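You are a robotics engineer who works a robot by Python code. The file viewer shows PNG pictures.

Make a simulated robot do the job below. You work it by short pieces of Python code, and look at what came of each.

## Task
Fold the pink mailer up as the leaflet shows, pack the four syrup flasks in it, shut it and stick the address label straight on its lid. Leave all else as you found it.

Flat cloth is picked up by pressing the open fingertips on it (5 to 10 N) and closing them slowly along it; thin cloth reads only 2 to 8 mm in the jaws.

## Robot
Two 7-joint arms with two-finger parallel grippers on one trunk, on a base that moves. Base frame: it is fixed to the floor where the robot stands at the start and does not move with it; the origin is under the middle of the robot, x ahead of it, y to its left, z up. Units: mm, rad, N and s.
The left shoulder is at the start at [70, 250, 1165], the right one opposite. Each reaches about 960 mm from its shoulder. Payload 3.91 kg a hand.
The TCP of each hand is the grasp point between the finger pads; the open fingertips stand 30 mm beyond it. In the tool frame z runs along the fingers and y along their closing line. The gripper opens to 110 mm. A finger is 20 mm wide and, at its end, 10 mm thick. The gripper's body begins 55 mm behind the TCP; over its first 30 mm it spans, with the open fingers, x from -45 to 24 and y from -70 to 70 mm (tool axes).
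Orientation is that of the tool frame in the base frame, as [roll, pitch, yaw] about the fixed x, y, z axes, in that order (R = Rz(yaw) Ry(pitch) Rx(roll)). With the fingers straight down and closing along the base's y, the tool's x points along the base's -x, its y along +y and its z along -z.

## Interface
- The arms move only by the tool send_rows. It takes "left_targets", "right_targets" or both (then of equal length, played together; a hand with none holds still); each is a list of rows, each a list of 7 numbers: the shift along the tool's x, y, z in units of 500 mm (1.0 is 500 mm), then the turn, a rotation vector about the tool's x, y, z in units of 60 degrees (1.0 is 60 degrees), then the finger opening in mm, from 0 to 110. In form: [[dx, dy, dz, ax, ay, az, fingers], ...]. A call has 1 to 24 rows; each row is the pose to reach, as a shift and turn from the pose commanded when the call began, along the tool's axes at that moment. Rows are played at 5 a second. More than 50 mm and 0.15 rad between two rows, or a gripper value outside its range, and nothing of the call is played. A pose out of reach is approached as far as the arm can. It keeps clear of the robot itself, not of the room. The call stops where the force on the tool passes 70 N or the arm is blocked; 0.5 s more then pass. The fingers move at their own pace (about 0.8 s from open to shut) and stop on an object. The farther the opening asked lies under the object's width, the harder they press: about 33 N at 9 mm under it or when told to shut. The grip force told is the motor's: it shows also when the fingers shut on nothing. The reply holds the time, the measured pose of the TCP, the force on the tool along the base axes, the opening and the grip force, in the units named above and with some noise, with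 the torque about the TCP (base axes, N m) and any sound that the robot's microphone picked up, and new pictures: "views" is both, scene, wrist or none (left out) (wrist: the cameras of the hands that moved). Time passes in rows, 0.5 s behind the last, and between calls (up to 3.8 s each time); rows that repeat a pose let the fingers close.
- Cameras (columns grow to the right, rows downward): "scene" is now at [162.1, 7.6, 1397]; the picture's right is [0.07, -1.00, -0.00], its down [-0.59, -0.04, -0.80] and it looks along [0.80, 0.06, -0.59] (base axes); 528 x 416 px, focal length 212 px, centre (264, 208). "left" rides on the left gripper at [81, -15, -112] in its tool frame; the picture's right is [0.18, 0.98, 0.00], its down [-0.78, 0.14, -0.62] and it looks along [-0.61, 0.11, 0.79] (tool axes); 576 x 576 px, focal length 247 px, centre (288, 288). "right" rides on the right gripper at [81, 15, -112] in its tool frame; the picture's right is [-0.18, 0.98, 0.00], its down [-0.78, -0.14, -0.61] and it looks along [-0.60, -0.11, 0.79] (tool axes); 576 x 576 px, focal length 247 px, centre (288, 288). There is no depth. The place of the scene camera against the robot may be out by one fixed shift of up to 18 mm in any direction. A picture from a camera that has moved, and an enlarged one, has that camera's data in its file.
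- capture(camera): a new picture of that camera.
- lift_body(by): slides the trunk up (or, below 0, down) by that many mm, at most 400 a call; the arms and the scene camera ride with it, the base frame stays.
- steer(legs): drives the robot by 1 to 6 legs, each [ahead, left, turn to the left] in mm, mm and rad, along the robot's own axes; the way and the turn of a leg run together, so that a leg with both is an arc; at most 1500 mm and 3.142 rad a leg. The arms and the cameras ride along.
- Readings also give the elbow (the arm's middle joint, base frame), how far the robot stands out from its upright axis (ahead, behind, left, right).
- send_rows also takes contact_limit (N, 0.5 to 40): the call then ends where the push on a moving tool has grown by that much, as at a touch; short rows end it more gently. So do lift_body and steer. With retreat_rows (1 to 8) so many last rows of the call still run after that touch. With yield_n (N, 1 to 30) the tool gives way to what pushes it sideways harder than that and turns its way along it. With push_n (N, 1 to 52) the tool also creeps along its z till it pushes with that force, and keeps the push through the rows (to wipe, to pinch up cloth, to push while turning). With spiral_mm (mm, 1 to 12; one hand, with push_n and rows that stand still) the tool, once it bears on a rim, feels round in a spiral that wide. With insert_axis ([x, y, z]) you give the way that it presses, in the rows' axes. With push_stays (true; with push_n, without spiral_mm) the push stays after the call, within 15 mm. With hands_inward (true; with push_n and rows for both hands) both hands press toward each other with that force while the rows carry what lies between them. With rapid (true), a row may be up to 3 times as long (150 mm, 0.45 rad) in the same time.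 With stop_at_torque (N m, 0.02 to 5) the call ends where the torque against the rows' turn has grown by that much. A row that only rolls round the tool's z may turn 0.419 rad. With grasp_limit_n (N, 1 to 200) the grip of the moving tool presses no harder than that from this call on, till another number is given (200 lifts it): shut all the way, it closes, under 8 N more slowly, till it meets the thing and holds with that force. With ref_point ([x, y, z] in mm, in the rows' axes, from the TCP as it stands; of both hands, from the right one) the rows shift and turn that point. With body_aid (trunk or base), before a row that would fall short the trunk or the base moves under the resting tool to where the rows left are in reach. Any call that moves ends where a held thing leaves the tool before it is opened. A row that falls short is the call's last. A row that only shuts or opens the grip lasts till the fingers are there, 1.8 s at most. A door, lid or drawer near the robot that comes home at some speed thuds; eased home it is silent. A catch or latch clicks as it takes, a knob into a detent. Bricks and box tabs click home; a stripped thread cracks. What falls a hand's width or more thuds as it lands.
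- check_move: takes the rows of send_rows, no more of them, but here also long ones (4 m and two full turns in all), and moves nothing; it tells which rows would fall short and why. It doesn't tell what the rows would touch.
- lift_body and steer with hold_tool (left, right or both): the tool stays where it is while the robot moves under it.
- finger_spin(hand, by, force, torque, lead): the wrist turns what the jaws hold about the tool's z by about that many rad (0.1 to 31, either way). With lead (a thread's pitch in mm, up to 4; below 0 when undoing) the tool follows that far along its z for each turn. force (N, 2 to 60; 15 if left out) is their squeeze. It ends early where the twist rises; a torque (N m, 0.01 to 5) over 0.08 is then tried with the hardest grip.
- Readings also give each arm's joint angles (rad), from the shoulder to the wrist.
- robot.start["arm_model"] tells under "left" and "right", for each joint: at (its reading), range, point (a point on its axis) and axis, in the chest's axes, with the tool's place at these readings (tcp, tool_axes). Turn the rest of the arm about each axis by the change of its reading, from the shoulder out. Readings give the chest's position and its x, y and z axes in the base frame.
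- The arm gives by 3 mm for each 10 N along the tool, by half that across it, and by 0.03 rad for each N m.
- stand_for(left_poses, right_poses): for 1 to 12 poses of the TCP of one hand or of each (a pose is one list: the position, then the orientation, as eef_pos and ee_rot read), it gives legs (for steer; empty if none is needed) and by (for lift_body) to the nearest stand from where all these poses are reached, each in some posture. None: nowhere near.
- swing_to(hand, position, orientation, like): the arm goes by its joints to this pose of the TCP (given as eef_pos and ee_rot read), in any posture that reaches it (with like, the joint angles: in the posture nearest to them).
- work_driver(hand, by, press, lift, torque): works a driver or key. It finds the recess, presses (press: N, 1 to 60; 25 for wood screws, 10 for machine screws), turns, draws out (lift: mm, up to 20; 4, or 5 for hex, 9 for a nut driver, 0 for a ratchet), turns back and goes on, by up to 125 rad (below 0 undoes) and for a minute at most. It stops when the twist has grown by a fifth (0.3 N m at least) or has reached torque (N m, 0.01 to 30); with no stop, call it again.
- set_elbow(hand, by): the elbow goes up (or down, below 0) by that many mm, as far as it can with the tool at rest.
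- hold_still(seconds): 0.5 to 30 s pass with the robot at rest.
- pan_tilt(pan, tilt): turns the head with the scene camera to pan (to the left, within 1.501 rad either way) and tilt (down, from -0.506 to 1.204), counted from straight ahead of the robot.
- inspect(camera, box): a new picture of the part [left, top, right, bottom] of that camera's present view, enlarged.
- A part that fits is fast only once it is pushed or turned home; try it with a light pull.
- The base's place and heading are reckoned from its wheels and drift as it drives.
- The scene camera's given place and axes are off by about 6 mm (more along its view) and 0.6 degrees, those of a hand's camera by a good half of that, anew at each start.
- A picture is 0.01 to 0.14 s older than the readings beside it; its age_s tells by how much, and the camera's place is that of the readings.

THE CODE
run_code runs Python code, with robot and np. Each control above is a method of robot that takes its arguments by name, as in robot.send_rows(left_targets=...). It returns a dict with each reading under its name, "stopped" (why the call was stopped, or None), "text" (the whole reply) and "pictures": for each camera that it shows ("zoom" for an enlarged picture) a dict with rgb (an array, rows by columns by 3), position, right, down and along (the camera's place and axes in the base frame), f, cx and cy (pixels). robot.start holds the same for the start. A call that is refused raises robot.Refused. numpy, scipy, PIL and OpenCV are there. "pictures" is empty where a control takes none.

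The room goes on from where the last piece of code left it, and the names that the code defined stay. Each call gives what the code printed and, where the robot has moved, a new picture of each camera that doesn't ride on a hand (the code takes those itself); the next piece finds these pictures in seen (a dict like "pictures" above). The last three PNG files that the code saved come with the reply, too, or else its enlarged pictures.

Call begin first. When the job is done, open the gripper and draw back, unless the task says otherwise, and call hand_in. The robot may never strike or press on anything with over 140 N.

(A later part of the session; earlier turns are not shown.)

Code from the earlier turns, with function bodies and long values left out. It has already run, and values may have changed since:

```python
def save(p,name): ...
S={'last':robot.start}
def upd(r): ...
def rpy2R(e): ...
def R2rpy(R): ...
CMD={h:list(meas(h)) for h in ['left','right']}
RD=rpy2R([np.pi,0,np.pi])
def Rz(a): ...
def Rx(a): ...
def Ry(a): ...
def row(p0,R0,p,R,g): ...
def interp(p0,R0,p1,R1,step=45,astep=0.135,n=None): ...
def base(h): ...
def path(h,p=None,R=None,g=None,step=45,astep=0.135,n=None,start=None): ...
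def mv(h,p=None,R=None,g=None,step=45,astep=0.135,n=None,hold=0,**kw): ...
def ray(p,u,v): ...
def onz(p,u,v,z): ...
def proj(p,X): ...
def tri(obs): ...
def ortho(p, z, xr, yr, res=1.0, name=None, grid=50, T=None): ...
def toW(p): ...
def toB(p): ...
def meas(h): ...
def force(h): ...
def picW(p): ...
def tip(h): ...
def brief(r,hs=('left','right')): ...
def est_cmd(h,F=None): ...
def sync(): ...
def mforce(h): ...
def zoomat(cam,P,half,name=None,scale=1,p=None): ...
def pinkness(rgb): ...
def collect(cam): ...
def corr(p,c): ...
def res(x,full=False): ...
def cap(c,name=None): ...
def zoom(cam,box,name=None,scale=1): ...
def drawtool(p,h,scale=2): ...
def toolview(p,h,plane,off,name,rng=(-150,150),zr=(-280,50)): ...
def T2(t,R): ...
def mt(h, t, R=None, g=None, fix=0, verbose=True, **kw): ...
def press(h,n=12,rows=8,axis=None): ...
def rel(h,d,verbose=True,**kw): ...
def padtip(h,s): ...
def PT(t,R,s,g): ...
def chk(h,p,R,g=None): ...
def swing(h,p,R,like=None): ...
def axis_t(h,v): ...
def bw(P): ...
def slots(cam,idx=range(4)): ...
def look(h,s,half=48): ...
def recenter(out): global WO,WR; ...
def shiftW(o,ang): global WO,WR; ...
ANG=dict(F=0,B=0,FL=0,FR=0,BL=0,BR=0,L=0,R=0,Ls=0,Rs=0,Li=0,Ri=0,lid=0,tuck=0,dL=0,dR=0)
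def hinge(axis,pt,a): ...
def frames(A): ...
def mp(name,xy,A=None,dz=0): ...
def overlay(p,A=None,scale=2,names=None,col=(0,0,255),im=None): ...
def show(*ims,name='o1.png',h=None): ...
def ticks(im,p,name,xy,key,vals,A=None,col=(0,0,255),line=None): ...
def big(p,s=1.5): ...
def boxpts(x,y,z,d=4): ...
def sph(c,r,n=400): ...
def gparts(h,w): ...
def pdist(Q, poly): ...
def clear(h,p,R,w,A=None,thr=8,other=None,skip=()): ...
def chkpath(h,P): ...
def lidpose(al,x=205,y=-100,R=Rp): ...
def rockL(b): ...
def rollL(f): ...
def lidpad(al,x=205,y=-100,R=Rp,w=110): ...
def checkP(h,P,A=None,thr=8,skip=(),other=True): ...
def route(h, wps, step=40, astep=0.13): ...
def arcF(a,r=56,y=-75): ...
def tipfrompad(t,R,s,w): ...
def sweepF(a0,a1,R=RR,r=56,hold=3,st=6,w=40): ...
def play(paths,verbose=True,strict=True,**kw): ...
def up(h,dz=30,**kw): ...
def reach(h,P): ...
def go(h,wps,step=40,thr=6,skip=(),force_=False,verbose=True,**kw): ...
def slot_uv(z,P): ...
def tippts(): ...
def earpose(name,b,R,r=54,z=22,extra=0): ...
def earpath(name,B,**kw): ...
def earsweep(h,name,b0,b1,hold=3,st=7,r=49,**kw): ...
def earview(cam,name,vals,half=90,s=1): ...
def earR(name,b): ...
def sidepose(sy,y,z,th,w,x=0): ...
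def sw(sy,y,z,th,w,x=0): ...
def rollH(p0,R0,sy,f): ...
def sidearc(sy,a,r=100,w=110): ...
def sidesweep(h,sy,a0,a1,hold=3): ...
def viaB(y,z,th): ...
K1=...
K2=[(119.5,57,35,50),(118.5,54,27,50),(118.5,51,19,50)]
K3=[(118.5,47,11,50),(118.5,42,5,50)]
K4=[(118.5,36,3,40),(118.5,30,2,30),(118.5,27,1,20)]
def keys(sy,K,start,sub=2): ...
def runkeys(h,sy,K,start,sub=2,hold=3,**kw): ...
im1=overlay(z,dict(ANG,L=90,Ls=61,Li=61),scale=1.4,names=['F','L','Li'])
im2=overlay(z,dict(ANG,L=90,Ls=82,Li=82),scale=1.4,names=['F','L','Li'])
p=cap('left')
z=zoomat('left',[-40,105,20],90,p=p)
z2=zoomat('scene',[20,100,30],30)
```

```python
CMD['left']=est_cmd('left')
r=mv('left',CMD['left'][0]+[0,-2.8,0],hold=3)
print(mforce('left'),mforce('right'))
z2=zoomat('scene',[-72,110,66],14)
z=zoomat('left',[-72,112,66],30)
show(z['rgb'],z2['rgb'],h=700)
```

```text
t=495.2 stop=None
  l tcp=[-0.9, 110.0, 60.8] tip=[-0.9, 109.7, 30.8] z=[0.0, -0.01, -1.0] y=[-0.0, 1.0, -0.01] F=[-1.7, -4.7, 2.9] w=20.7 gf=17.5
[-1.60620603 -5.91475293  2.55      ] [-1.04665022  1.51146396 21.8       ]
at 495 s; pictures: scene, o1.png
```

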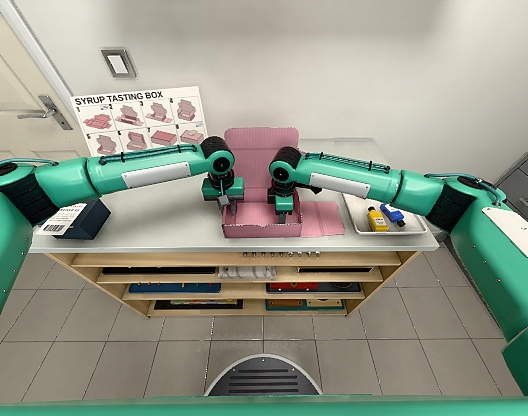

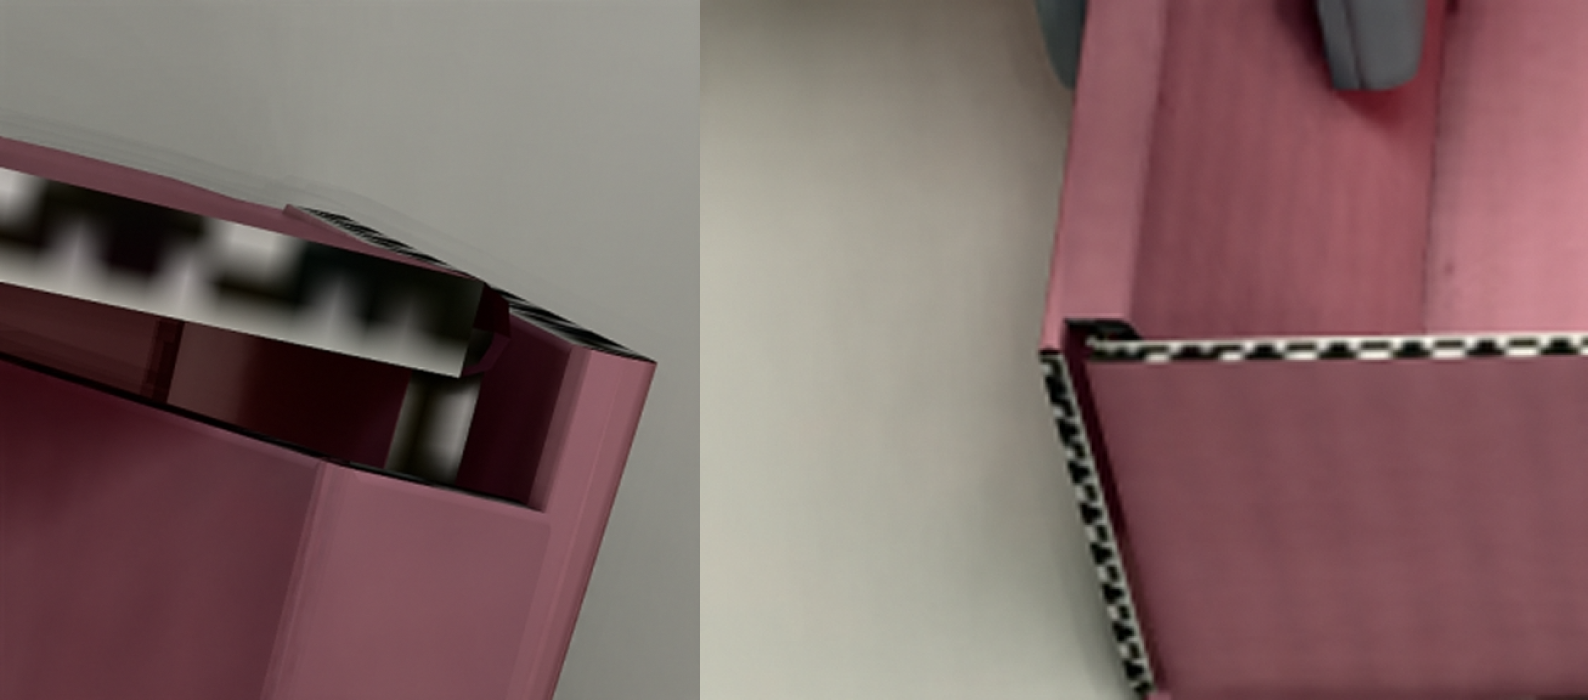

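```python
up('right',12)
CMD['left']=est_cmd('left')
y0=padtip('left',1)[1]
for w,z in ((27,30),(34,28),(34,21),(34,14)):
    p,R,_=sidepose(1,y0+0.5,z,0,w)
    r=play({'left':[(p,R,w)]*2},verbose=False)
brief(r)
CMD['left']=est_cmd('left')
r=play({'left':[(*CMD['left'],0)]*6},grasp_limit_n=22)
print(r['text'][-400:])
p=cap('left')
z=zoomat('left',[-40,105,20],90,p=p)
show(big(z,1.2))
```

```text
t=499.3 stop=None
  l tcp=[0.3, 106.3, 43.9] tip=[0.2, 107.0, 13.9] z=[-0.0, 0.02, -1.0] y=[-0.0, 1.0, 0.02] F=[1.6, -0.7, 1.2] w=34.1 gf=0.7
  r tcp=[-2.0, -59.3, 41.2] tip=[-2.1, -59.3, 11.2] z=[-0.0, -0.0, -1.0] y=[-1.0, 0.0, 0.0] F=[-0.6, -0.7, -0.3] w=49.4 gf=0.1
t=501.3 stop=None
  l tcp=[1.1, 106.7, 45.3] tip=[1.0, 106.7, 15.3] z=[-0.0, -0.0, -1.0] y=[-0.0, 1.0, -0.0] F=[-1.1, -0.7, 1.5] w=23.2 gf=17.6
 -0.384]
right_elbow: [443.0, -684.7, 1126.0]
left joints allow a turn about the tool's z of: [4.189, -2.094]
trunk travel left (down, up): [-669.0, 271.0]
robot x, y, heading: [51.0, -253.8, -0.075]
stands out: [640.0, 290.0, 503.0, 470.0]
chest position: [54.1, -250.2, 1231.4]
chest axes: [[0.9968, -0.0798, -0.0043], [0.0798, 0.9968, -0.0002], [0.0043, -0.0001, 1.0]]
head pan, tilt: [0.0, 0.852]
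at 501 s; pictures: scene, o1.png
```

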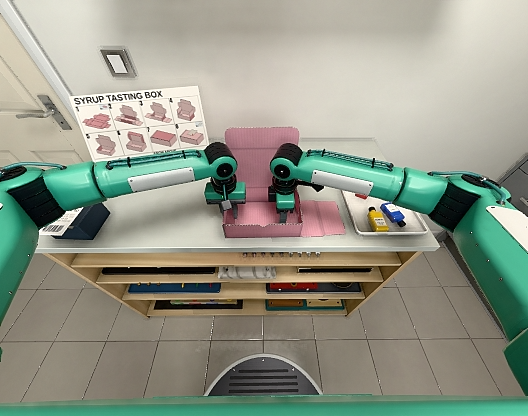

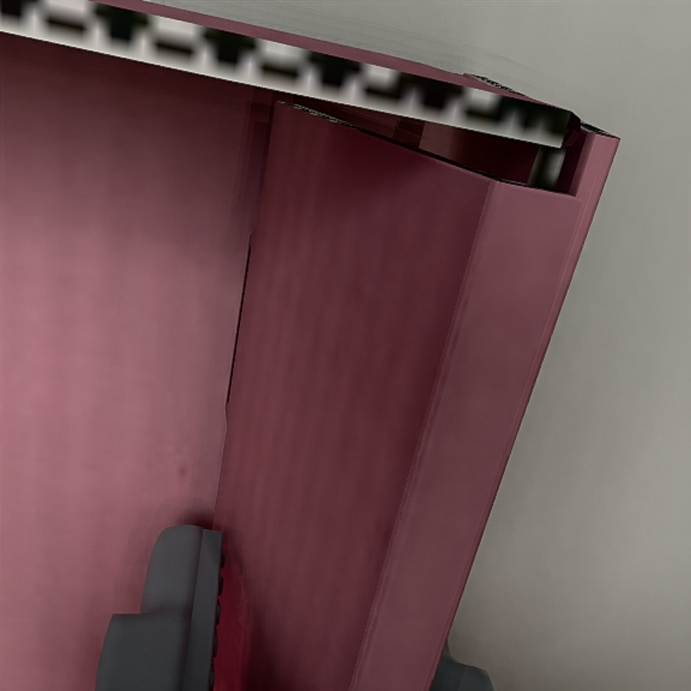

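```python
for lim in (28,34,200):
    CMD['left']=est_cmd('left')
    r=play({'left':[(*CMD['left'],0)]*6},grasp_limit_n=lim)
    if r['left_grip_width']<12: break
p=cap('left')
z=zoomat('left',[-40,105,20],90,p=p)
z2=zoomat('scene',[-72,110,66],14)
show(big(z,1.2),z2['rgb'])
```

```text
t=502.5 stop=None
  l tcp=[1.4, 106.8, 45.4] tip=[1.3, 106.7, 15.4] z=[-0.0, -0.0, -1.0] y=[-0.0, 1.0, -0.0] F=[-0.5, 0.7, 4.0] w=18.6 gf=22.0
t=503.8 stop=None
  l tcp=[1.4, 106.5, 45.1] tip=[1.3, 106.8, 15.1] z=[-0.0, 0.01, -1.0] y=[-0.0, 1.0, 0.01] F=[0.4, 1.4, 3.4] w=9.1 gf=33.0
at 504 s; pictures: scene, o1.png
```

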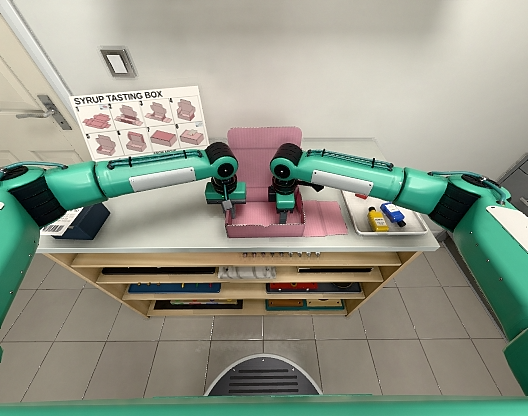

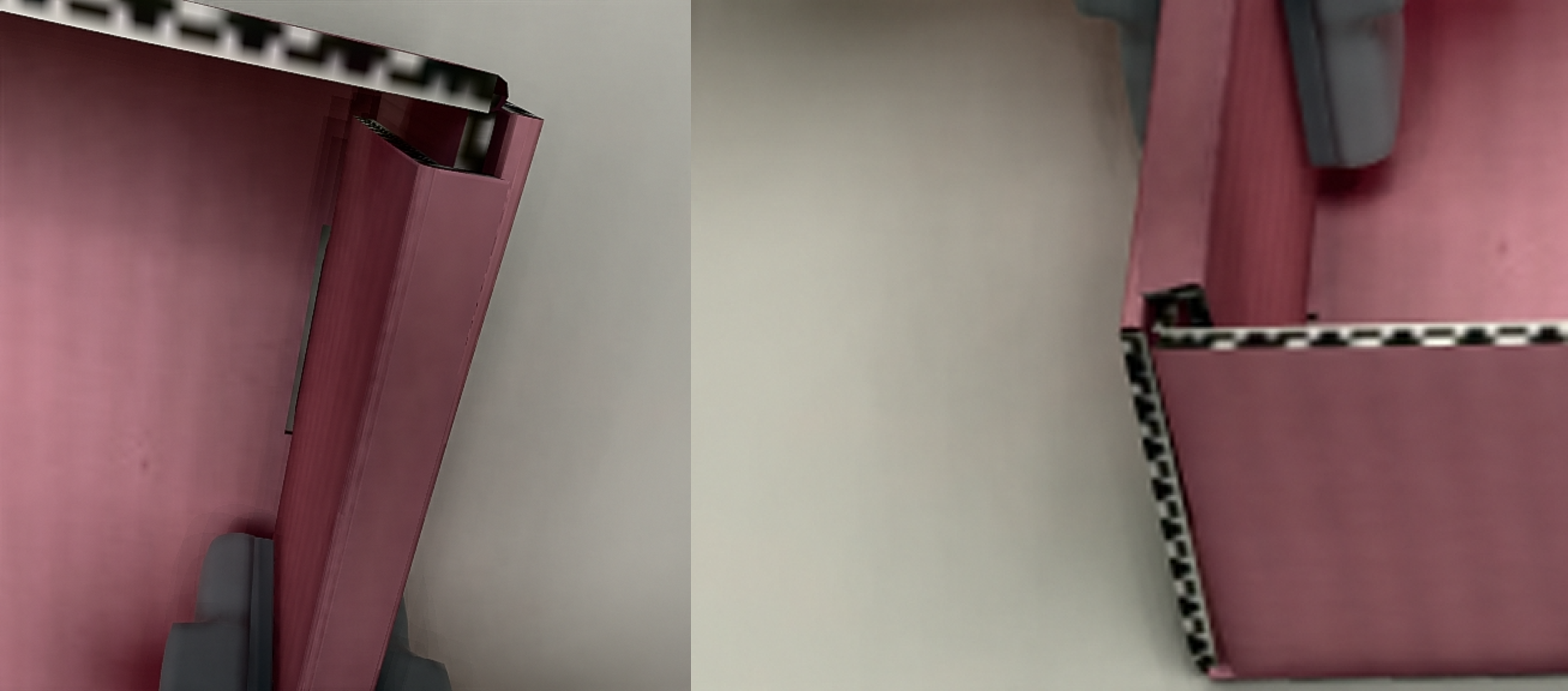

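```python
for lim in (12,5):
    CMD['left']=est_cmd('left')
    r=play({'left':[(*CMD['left'],0)]*6},grasp_limit_n=lim)
p=cap('left')
z=zoomat('left',[-40,105,20],90,p=p)
z2=zoomat('scene',[-72,110,66],14)
show(big(z,1.2),z2['rgb'])
```

```text
t=505.1 stop=None
  l tcp=[1.4, 106.5, 45.1] tip=[1.3, 106.8, 15.1] z=[-0.0, 0.01, -1.0] y=[-0.0, 1.0, 0.01] F=[0.6, -0.4, 3.0] w=9.1 gf=14.6
t=506.4 stop=None
  l tcp=[1.4, 106.5, 45.1] tip=[1.2, 106.8, 15.1] z=[-0.01, 0.01, -1.0] y=[-0.0, 1.0, 0.01] F=[0.6, 0.0, 3.3] w=9.3 gf=6.6
at 506 s; pictures: scene, o1.png
```

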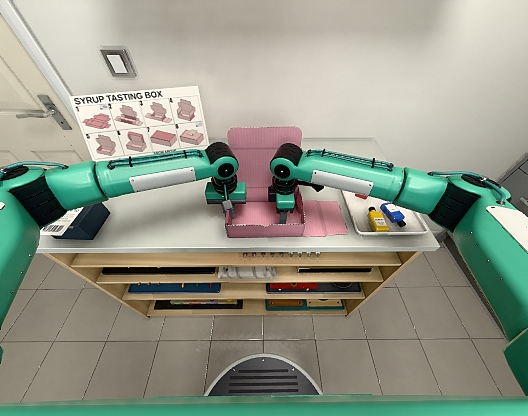

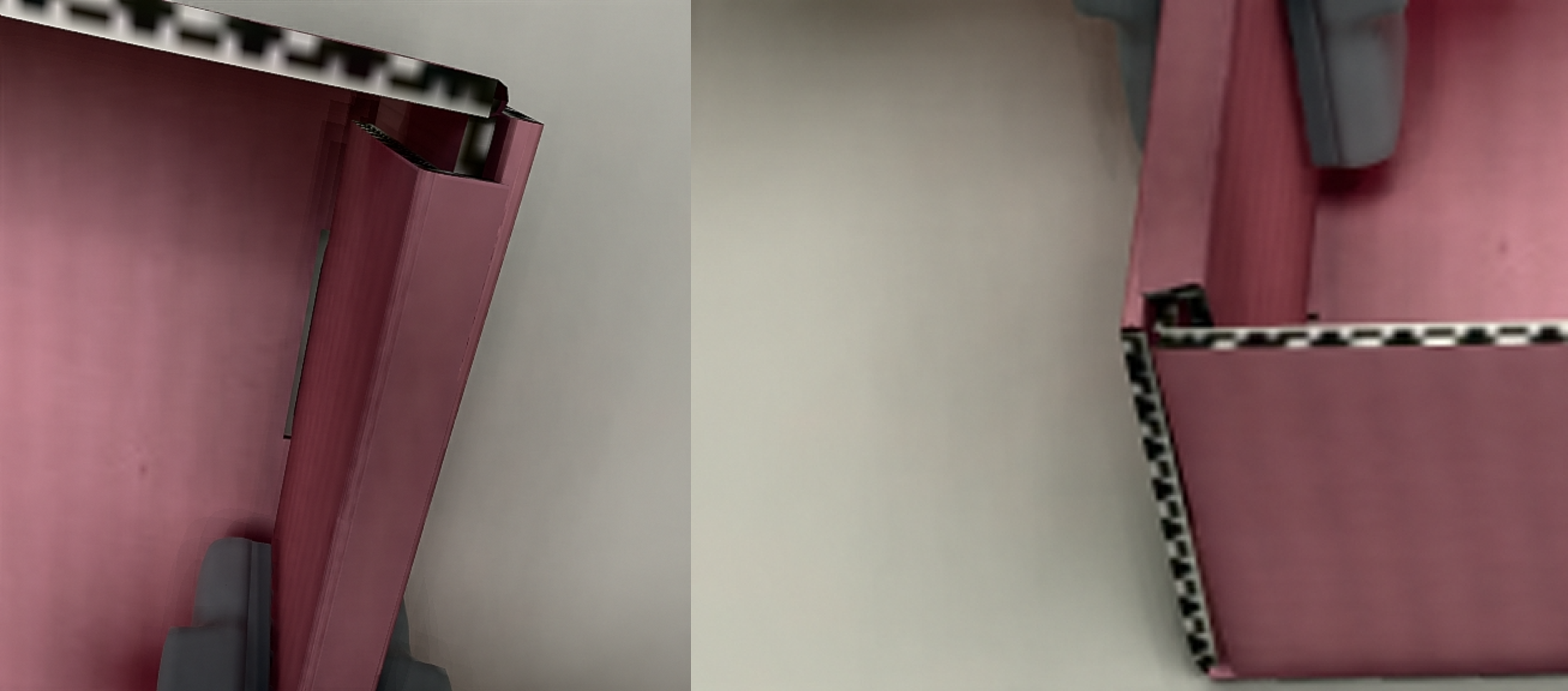

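```python
CMD['left']=est_cmd('left')
r=play({'left':[(*CMD['left'],0)]*3},grasp_limit_n=20,verbose=False)
for k in range(2):
    r=mv('left',CMD['left'][0]+[0,0,-3.5],step=1,hold=3)
p=cap('left')
z=zoomat('left',[-40,105,20],90,p=p)
z2=zoomat('scene',[-72,110,66],14)
show(big(z,1.2),z2['rgb'])
```

```text
t=508.6 stop=None
  l tcp=[1.4, 106.5, 45.1] tip=[1.2, 106.8, 15.1] z=[-0.01, 0.01, -1.0] y=[-0.0, 1.0, 0.01] F=[-0.7, -0.2, 9.8] w=9.0 gf=18.5
t=510.1 stop=None
  l tcp=[1.5, 106.4, 44.9] tip=[1.3, 106.7, 14.9] z=[-0.0, 0.01, -1.0] y=[-0.0, 1.0, 0.01] F=[-0.4, 1.1, 17.4] w=9.1 gf=19.3
at 510 s; pictures: scene, o1.png
```

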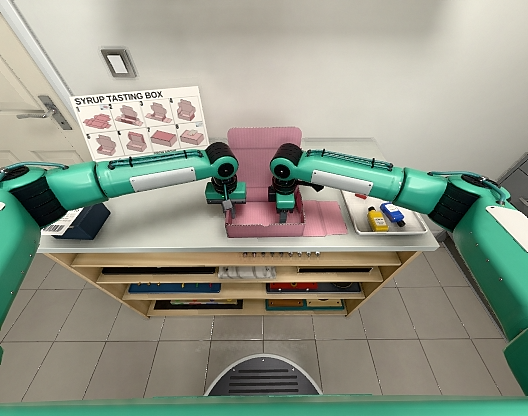

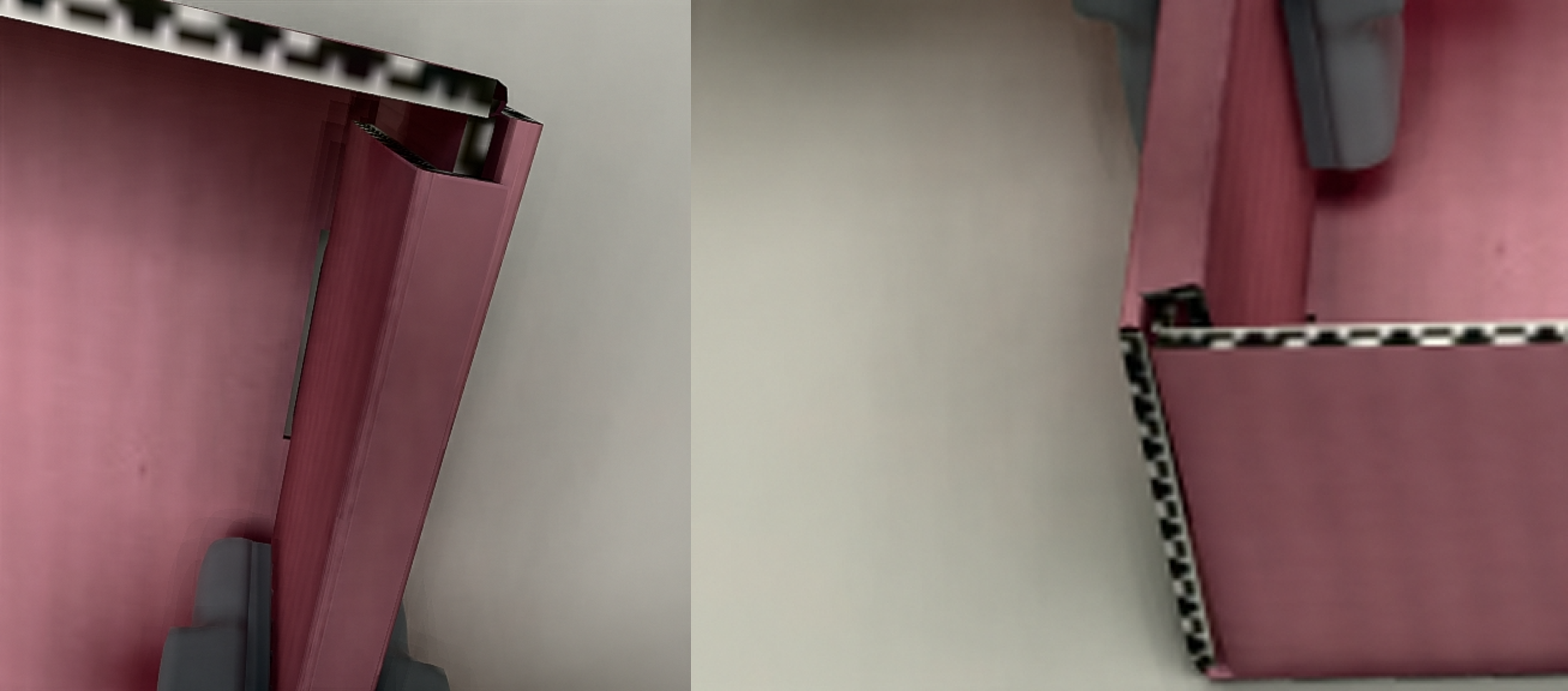

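```python
r=mv('left',CMD['left'][0]+[0,0,7.5],step=2,hold=2)
CMD['left']=est_cmd('left')
for w in (13,18,30):
    r=play({'left':[(*CMD['left'],w)]*4})
p=cap('left')
z=zoomat('left',[-40,105,20],90,p=p)
z2=zoomat('scene',[-10,105,40],25)
show(big(z,1.2),z2['rgb'])
```

```text
t=511.4 stop=None
  l tcp=[0.6, 107.0, 44.9] tip=[0.5, 107.4, 14.9] z=[-0.0, 0.01, -1.0] y=[-0.0, 1.0, 0.01] F=[1.2, -0.4, 2.3] w=9.1 gf=19.0
t=513.3 stop=None
  l tcp=[0.7, 106.8, 45.0] tip=[0.5, 107.1, 15.0] z=[-0.01, 0.01, -1.0] y=[-0.0, 1.0, 0.01] F=[-0.3, -0.2, -0.3] w=12.6 gf=0.0
t=514.5 stop=None
  l tcp=[0.7, 106.9, 45.2] tip=[0.6, 107.3, 15.2] z=[-0.0, 0.01, -1.0] y=[-0.0, 1.0, 0.01] F=[-0.3, -0.2, 0.7] w=18.6 gf=0.0
t=515.7 stop=None
  l tcp=[0.8, 107.0, 45.3] tip=[0.7, 107.4, 15.3] z=[-0.01, 0.01, -1.0] y=[-0.0, 1.0, 0.01] F=[-0.5, -0.4, 0.1] w=30.4 gf=0.0
at 516 s; pictures: scene, o1.png
```

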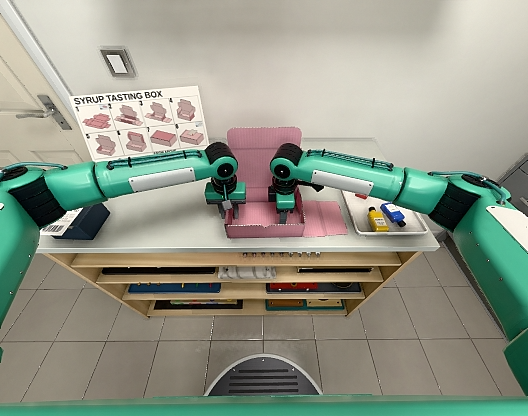

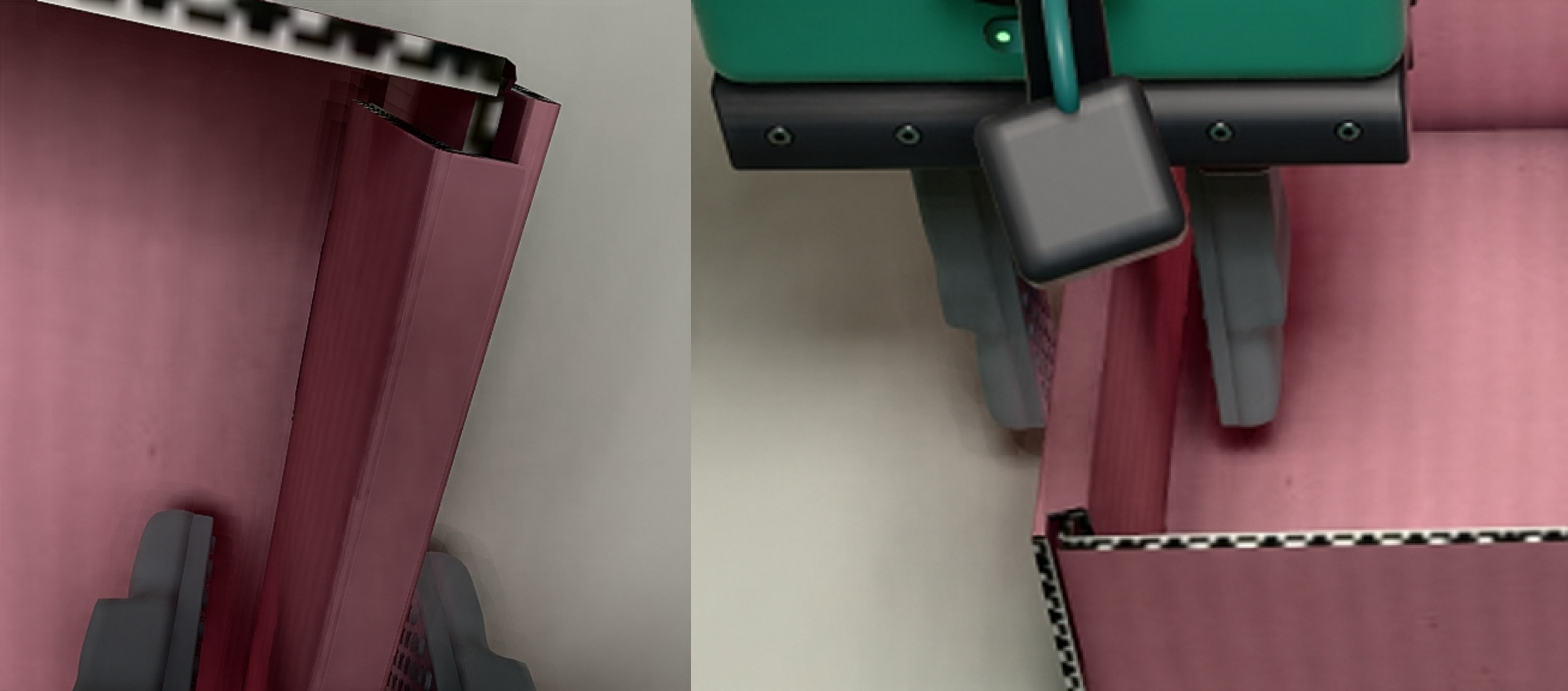

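```python
LOG=[]
def upd(r):
    if 'left_eef_pos' in r: S['last']=r
    for l in r.get('text','').split('\n'):
        if any(k in l.lower() for k in ('sound','heard','click','thud','crack','microph')): print('  ~~',l)
    return r
ANG.update(L=89.5,Ls=80,Li=100)
up('left',85)
up('right',90)
shiftW([0,-5,0],0)
go('right',[([-10,-230,130],Rz(45)@RD,110)],verbose=False)
go('left',[([10,20,120],RD,60)],verbose=False)
o=slots('left',[2,3]);o2=slots('scene',[2,3])
p=cap('left')
show(overlay(p,scale=1.6,names=['floor','F','B','L','Ls','R','Ri','FR','BR']))
```

```text
W origin [ 631.9 -305.9  880.5] heading -3.95
left 2 [ 1. -1.  0.]
left 3 [ 0.3 -1.5  0. ]
at 522 s; pictures: scene, o1.png
```

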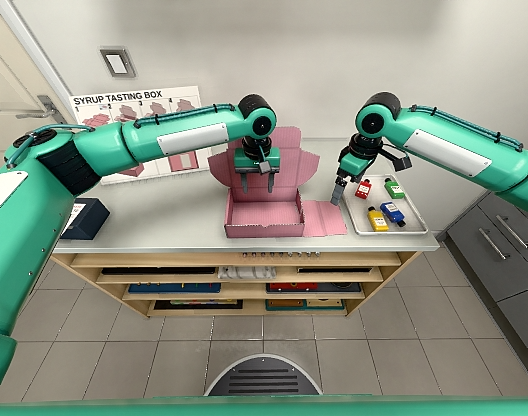

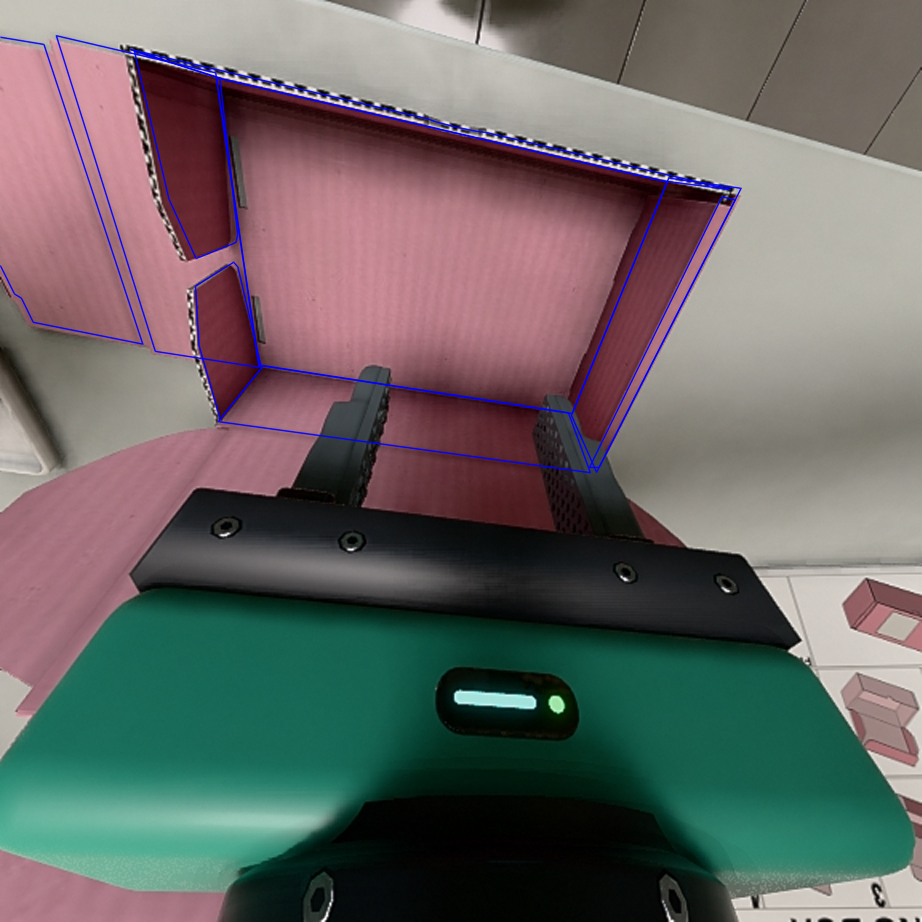

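```python
shiftW([0.6,-1,0],0)
RLv=Rz(-90)@RD
go('left',[([-40,35,110],RD,30),([-74.5,35,105],RLv,30)],verbose=False)
mt('left',[-74.5,35,100],RLv,fix=1,verbose=False)
mt('left',[-74.5,35,30],RLv,step=15,fix=1)
CMD['left']=est_cmd('left')
r=mv('left',g=0,hold=4,grasp_limit_n=22)
p0=meas('left')[0].copy()
r=mv('left',CMD['left'][0]+[10,80,1.5],step=10)
d=meas('left')[0]-p0; print(d)
shiftW([d[0],d[1],0],0)
pL0,RL0=[a.copy() for a in CMD['left']]
r=play({'left':[rollH(pL0,RL0,-1,b) for b in list(np.linspace(0,7.5,7)[1:])+[7.5]*2]})
go('right',[sw(-1,300,120,40,110),sw(-1,280,60,72,110),sw(-1,278,26,72,110)],thr=3)
p=cap('right')
im=ticks(big(p,1.3),p,'Ri',(-68.5,-257),'R',range(0,40,5))
show(im)
```

```text
W origin [ 632.4 -306.9  880.5] heading -3.95
t=528.2 stop=None
  l tcp=[-75.7, 35.7, 60.7] tip=[-75.8, 35.5, 30.7] z=[-0.0, -0.01, -1.0] y=[1.0, 0.0, -0.0] F=[-0.4, -0.1, 0.1] w=30.7 gf=0.0
t=530.4 stop=None
  l tcp=[-75.5, 35.2, 60.7] tip=[-75.5, 35.1, 30.7] z=[-0.0, -0.0, -1.0] y=[1.0, -0.0, -0.0] F=[0.7, -0.8, -0.4] w=2.5 gf=19.9
t=532.6 stop=None
  l tcp=[-65.0, 115.4, 62.4] tip=[-65.1, 115.3, 32.4] z=[-0.0, -0.0, -1.0] y=[1.0, -0.0, -0.0] F=[0.2, -0.3, -0.3] w=2.5 gf=20.5
[10.49703607 80.21410246  1.7       ]
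W origin [ 648.4 -227.6  880.5] heading -3.95
t=534.2 stop=None
  l tcp=[-75.5, 43.5, 76.8] tip=[-75.5, 39.5, 47.1] z=[-0.0, -0.13, -0.99] y=[1.0, 0.01, -0.0] F=[-0.0, 0.2, -0.4] w=2.5 gf=20.6
t=537.6 stop=None
  r tcp=[-2.1, -290.2, 87.1] tip=[-2.1, -261.7, 77.8] z=[0.0, 0.95, -0.31] y=[-0.0, 0.31, 0.95] F=[0.1, 0.3, 0.6] w=109.7 gf=0.1
at 538 s; pictures: scene, o1.png
```

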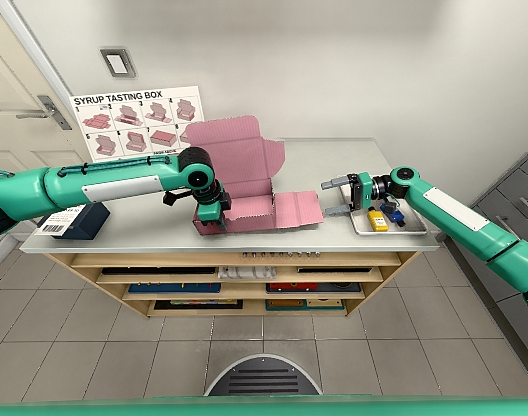

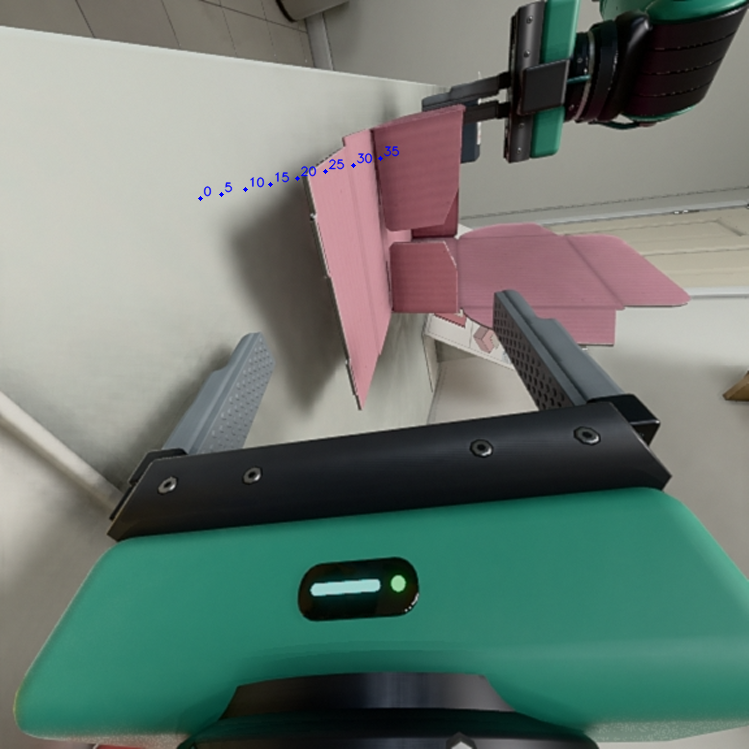

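```python
CMD['right']=est_cmd('right')
p,R,w=sidepose(-1,222,16,75,110)
mv('right',p,R,w,step=10,verbose=False)
r=play({'left':[rollH(pL0,RL0,-1,b) for b in list(np.linspace(7.5,0,7)[1:])]+[(pL0+[0,0,-1.2],RL0,0)]*2},verbose=False)
r=mv('left',g=30,hold=2,verbose=False)
up('left',55)
go('left',[([-2,58,95],RLv,50),([-2,58,20],RLv,50)],verbose=False)
mt('left',[-2,58,0],RLv,step=2.5,contact_limit=4,verbose=False)
press('left',22,axis=[0,0,-1])
o2=slots('scene',[2,3])
z=zoomat('scene',[0,-100,30],50)
show(overlay(z,dict(ANG,R=10),scale=1.8,names=['floor','F','R','Ri','B','BR','FR']))
```

```text
** stopped: stopped in row 9 (left hand): the force on the tool changed by as much as was asked; the commanded pose now li
t=548.2 stop=None
  l tcp=[-2.3, 58.4, 33.0] tip=[-2.3, 58.6, 3.0] z=[0.0, 0.01, -1.0] y=[1.0, -0.0, 0.0] F=[-3.1, 3.7, 21.6] w=49.9 gf=0.1
scene 2 [-2.2  1.9 -0. ]
at 548 s; pictures: scene, o1.png
```

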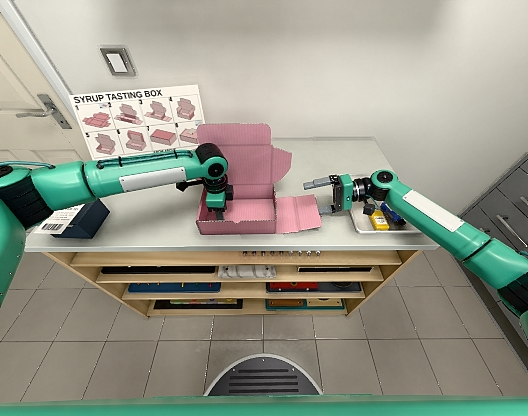

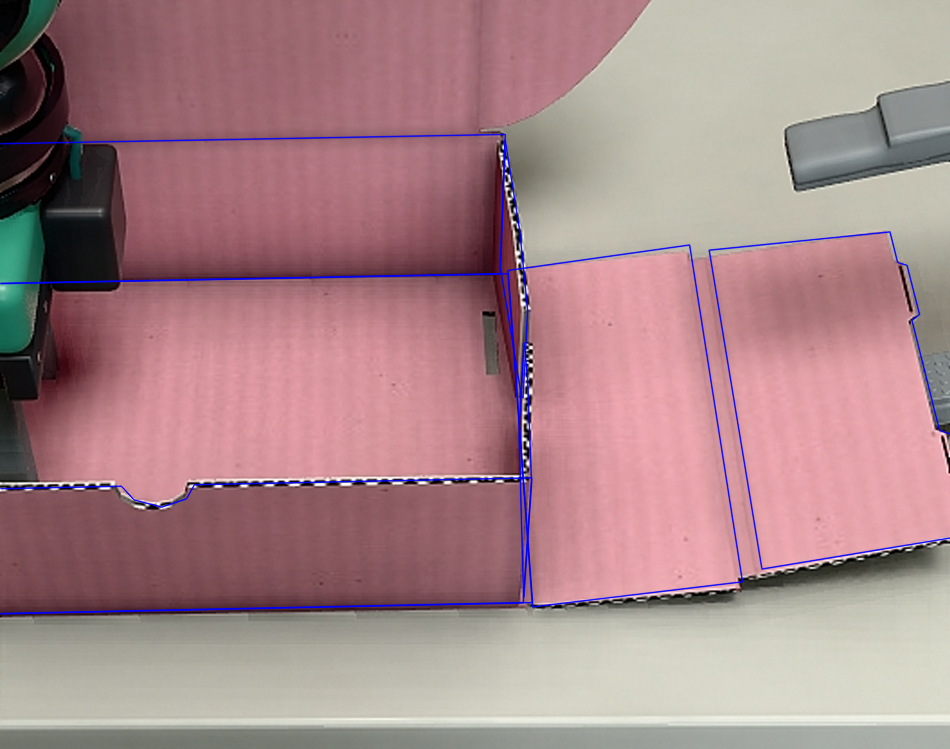

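```python
shiftW([-1,0.8,0],0)
sidesweep('right',-1,8,45);sidesweep('right',-1,45,78)
z=zoomat('scene',[0,-130,70],45)
im1=overlay(z,dict(ANG,R=75,Rs=5,Ri=5),scale=1.4,names=['F','R','Ri'])
show(im1,big(cap('right'),1))
```

```text
W origin [ 647.5 -226.8  880.5] heading -3.95
45 [   1.3 -187.6   70.4] [-0.1 -1.5 -0.3]
78 [   0.2 -138.5   97.4] [-0.  -1.1 -0.1]
at 553 s; pictures: scene, o1.png
```

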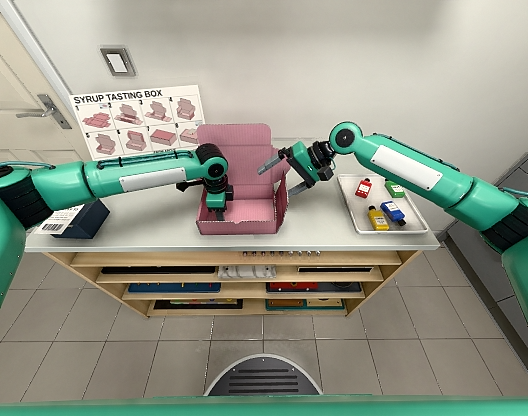

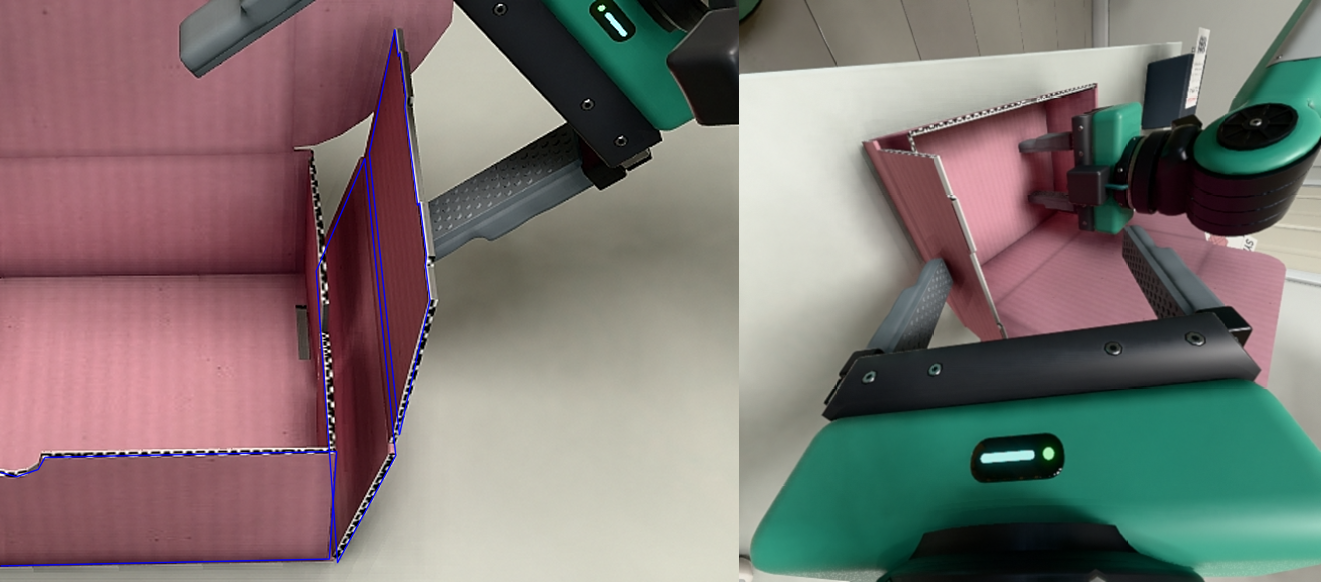

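```python
sidesweep('right',-1,78,96)
sidesweep('right',-1,96,50)
ANG.update(R=59,Rs=2,Ri=2)
go('right',[sw(-1,225,100,60,110),sw(-1,275,135,50,110),sw(-1,280,110,45,50),sw(-1,255,55,42,50),sw(-1,*K1[0])],thr=4,verbose=False)
runkeys('right',-1,K1[1:],K1[0])
CMD['right']=est_cmd('right')
runkeys('right',-1,K2,K1[-1],sub=3)
z=zoomat('scene',[0,-100,70],45)
im2=overlay(z,dict(ANG,R=90,Rs=50,Ri=50),scale=1.4,names=['F','R','Ri'])
show(im2,cap('right')['rgb'])
```

```text
96 [  -0.4 -106.8  101.7] [ 1.1 -2.2  1.2]
50 [  -1.3 -181.2   79.2] [-0.1  0.1 -0.3]
(np.float64(127.85161172596128), np.float64(66.8700969280596), 39, 50) [   0.3 -128.4   64.2] [-0.4 -2.9  0.5] 49.8 0.0 []
(118.5, 51, 19, 50) [ 1.000e-01 -1.179e+02  5.350e+01] [-0.8 -0.2  1.8] 49.9 0.4 []
at 565 s; pictures: scene, o1.png
```

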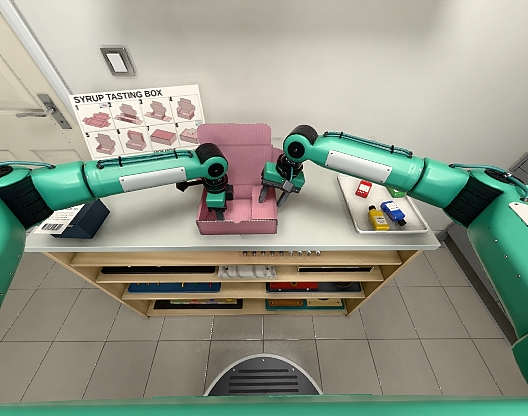

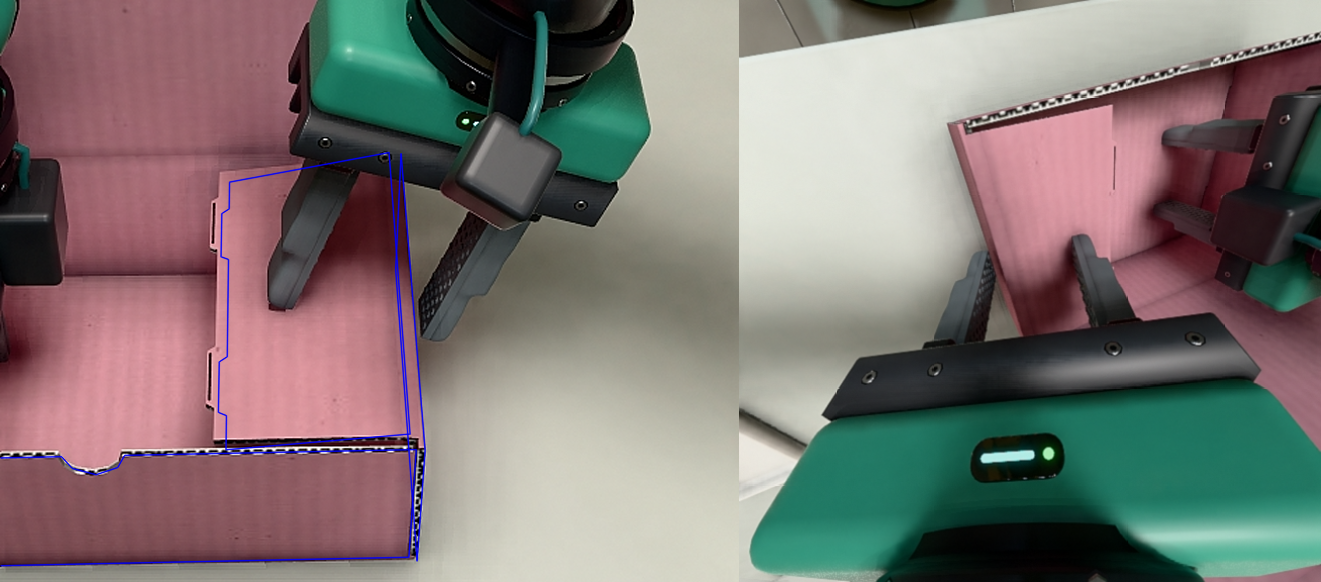

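```python
CMD['right']=est_cmd('right')
runkeys('right',-1,K3,K2[-1],sub=3)
CMD['right']=est_cmd('right')
runkeys('right',-1,[(118,34,3,43),(118,25,1,38),(118,16,0,33)],K3[-1],sub=1,hold=4)
up('left',12)
for lim in (22,28,34):
    CMD['right']=est_cmd('right')
    r=play({'right':[(*CMD['right'],0)]*6},grasp_limit_n=lim)
    if r['right_grip_width']<11: break
p=cap('right')
z=zoomat('right',[-40,-100,20],90,p=p)
z2=zoomat('scene',[-72,-103,66],14)
show(big(z,1.2),z2['rgb'])
```

```text
(118.5, 42, 5, 50) [  -0.6 -119.3   42.8] [-0.2  0.6  2.3] 50.0 0.5 []
(118, 16, 0, 33) [  -0.6 -117.7   14.6] [1.  1.6 1.4] 33.5 1.0 []
t=570.8 stop=None
  r tcp=[1.1, -101.1, 46.4] tip=[1.1, -100.7, 16.4] z=[0.0, 0.01, -1.0] y=[0.0, 1.0, 0.01] F=[0.1, -1.3, 1.5] w=23.7 gf=19.0
t=572.1 stop=None
  r tcp=[1.1, -101.5, 46.3] tip=[1.1, -101.1, 16.3] z=[0.0, 0.01, -1.0] y=[0.0, 1.0, 0.01] F=[0.5, -1.1, 1.8] w=22.5 gf=21.8
t=573.4 stop=None
  r tcp=[0.5, -102.0, 45.6] tip=[0.5, -102.0, 15.6] z=[0.0, 0.0, -1.0] y=[0.0, 1.0, 0.0] F=[-0.3, -0.6, 3.5] w=8.5 gf=33.2
at 573 s; pictures: scene, o1.png
```

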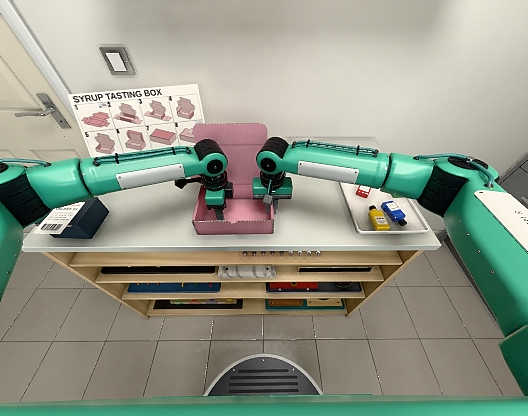

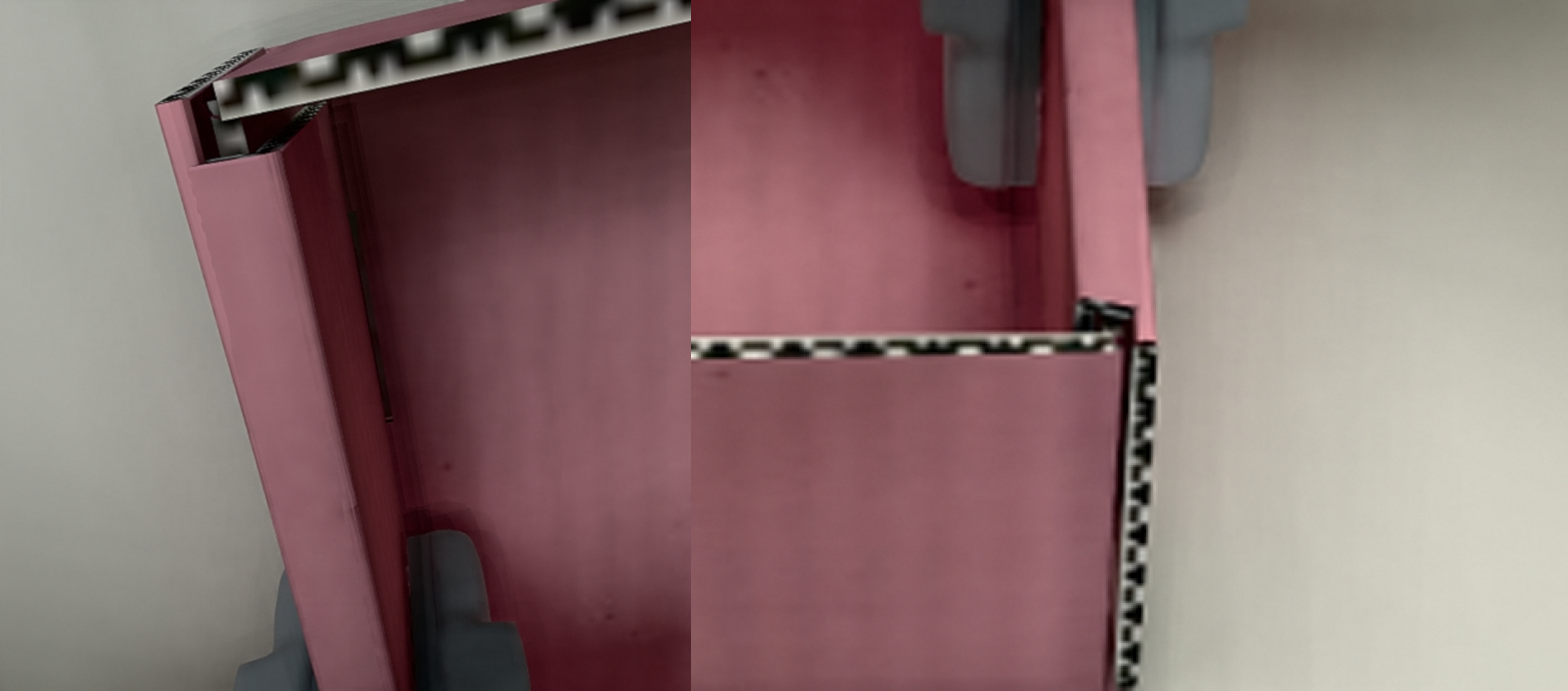

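```python
ANG.update(R=89.5,Rs=80,Ri=100)
CMD['right']=est_cmd('right')
r=play({'right':[(*CMD['right'],0)]*3},grasp_limit_n=6,verbose=False)
for w in (13,18,30):
    r=play({'right':[(*CMD['right'],w)]*4},verbose=False)
yc=tip('right')[1]; shiftW([0,yc+112.9,0],0)
up('left',80);up('right',70)
go('left',[([-20,230,120],Rz(-45)@RD,0)],verbose=False,grasp_limit_n=200)
mt('right',[0,-109,90],RD,g=0,hold=3,grasp_limit_n=200,verbose=False)
mt('right',[0,-109,78],RD,fix=1)
z1=zoomat('scene',[-72,-112,66],10)
mt('right',[0,-109,66],RD,step=1,contact_limit=2)
for f in (6,12,20):
    press('right',f,rows=7,axis=[0,0,-1])
z2=zoomat('scene',[-72,-112,66],10)
show(z1['rgb'],z2['rgb'])
```

```text
W origin [ 648.1 -217.4  880.5] heading -3.95
t=584.7 stop=None
  r tcp=[-0.2, -110.3, 107.8] tip=[-0.1, -110.2, 77.8] z=[0.0, 0.0, -1.0] y=[-0.01, 1.0, 0.0] F=[0.2, 0.0, -0.3] w=0.0 gf=24.4
  ~~ heard: click, click
  ** stopped: stopped in row 9 (right hand): the force on the tool changed by as much as was asked; the commanded pose now l
t=587.0 stop=stopped in row 9 (right hand): the force on the tool changed by as much as was asked; the commanded pose now lies on the row's line, as far along as the tool got
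  r tcp=[-1.4, -109.3, 100.6] tip=[-1.6, -109.3, 70.6] z=[-0.01, 0.0, -1.0] y=[0.0, 1.0, 0.0] F=[0.4, -0.3, 0.3] w=0.0 gf=24.1
  !! heard: click, click
  !! stopped in row 9 (right hand): the force on the tool changed by as much as was asked; the commanded pose now lies on the row's line, as far along as the tool got
t=588.6 stop=None
  r tcp=[-1.3, -109.0, 100.1] tip=[-1.4, -108.9, 70.1] z=[-0.0, 0.0, -1.0] y=[0.0, 1.0, 0.0] F=[-1.5, -0.6, 7.0] w=0.0 gf=24.6
t=590.2 stop=None
  r tcp=[-1.0, -108.2, 100.8] tip=[-0.9, -108.1, 70.8] z=[0.0, 0.0, -1.0] y=[0.0, 1.0, 0.0] F=[-1.8, 0.2, 11.0] w=0.0 gf=24.3
t=591.9 stop=None
  r tcp=[-0.9, -108.0, 100.3] tip=[-0.9, -107.9, 70.3] z=[-0.0, 0.01, -1.0] y=[0.0, 1.0, 0.01] F=[-1.7, 0.8, 19.4] w=0.0 gf=24.3
at 592 s; pictures: scene, o1.png
```

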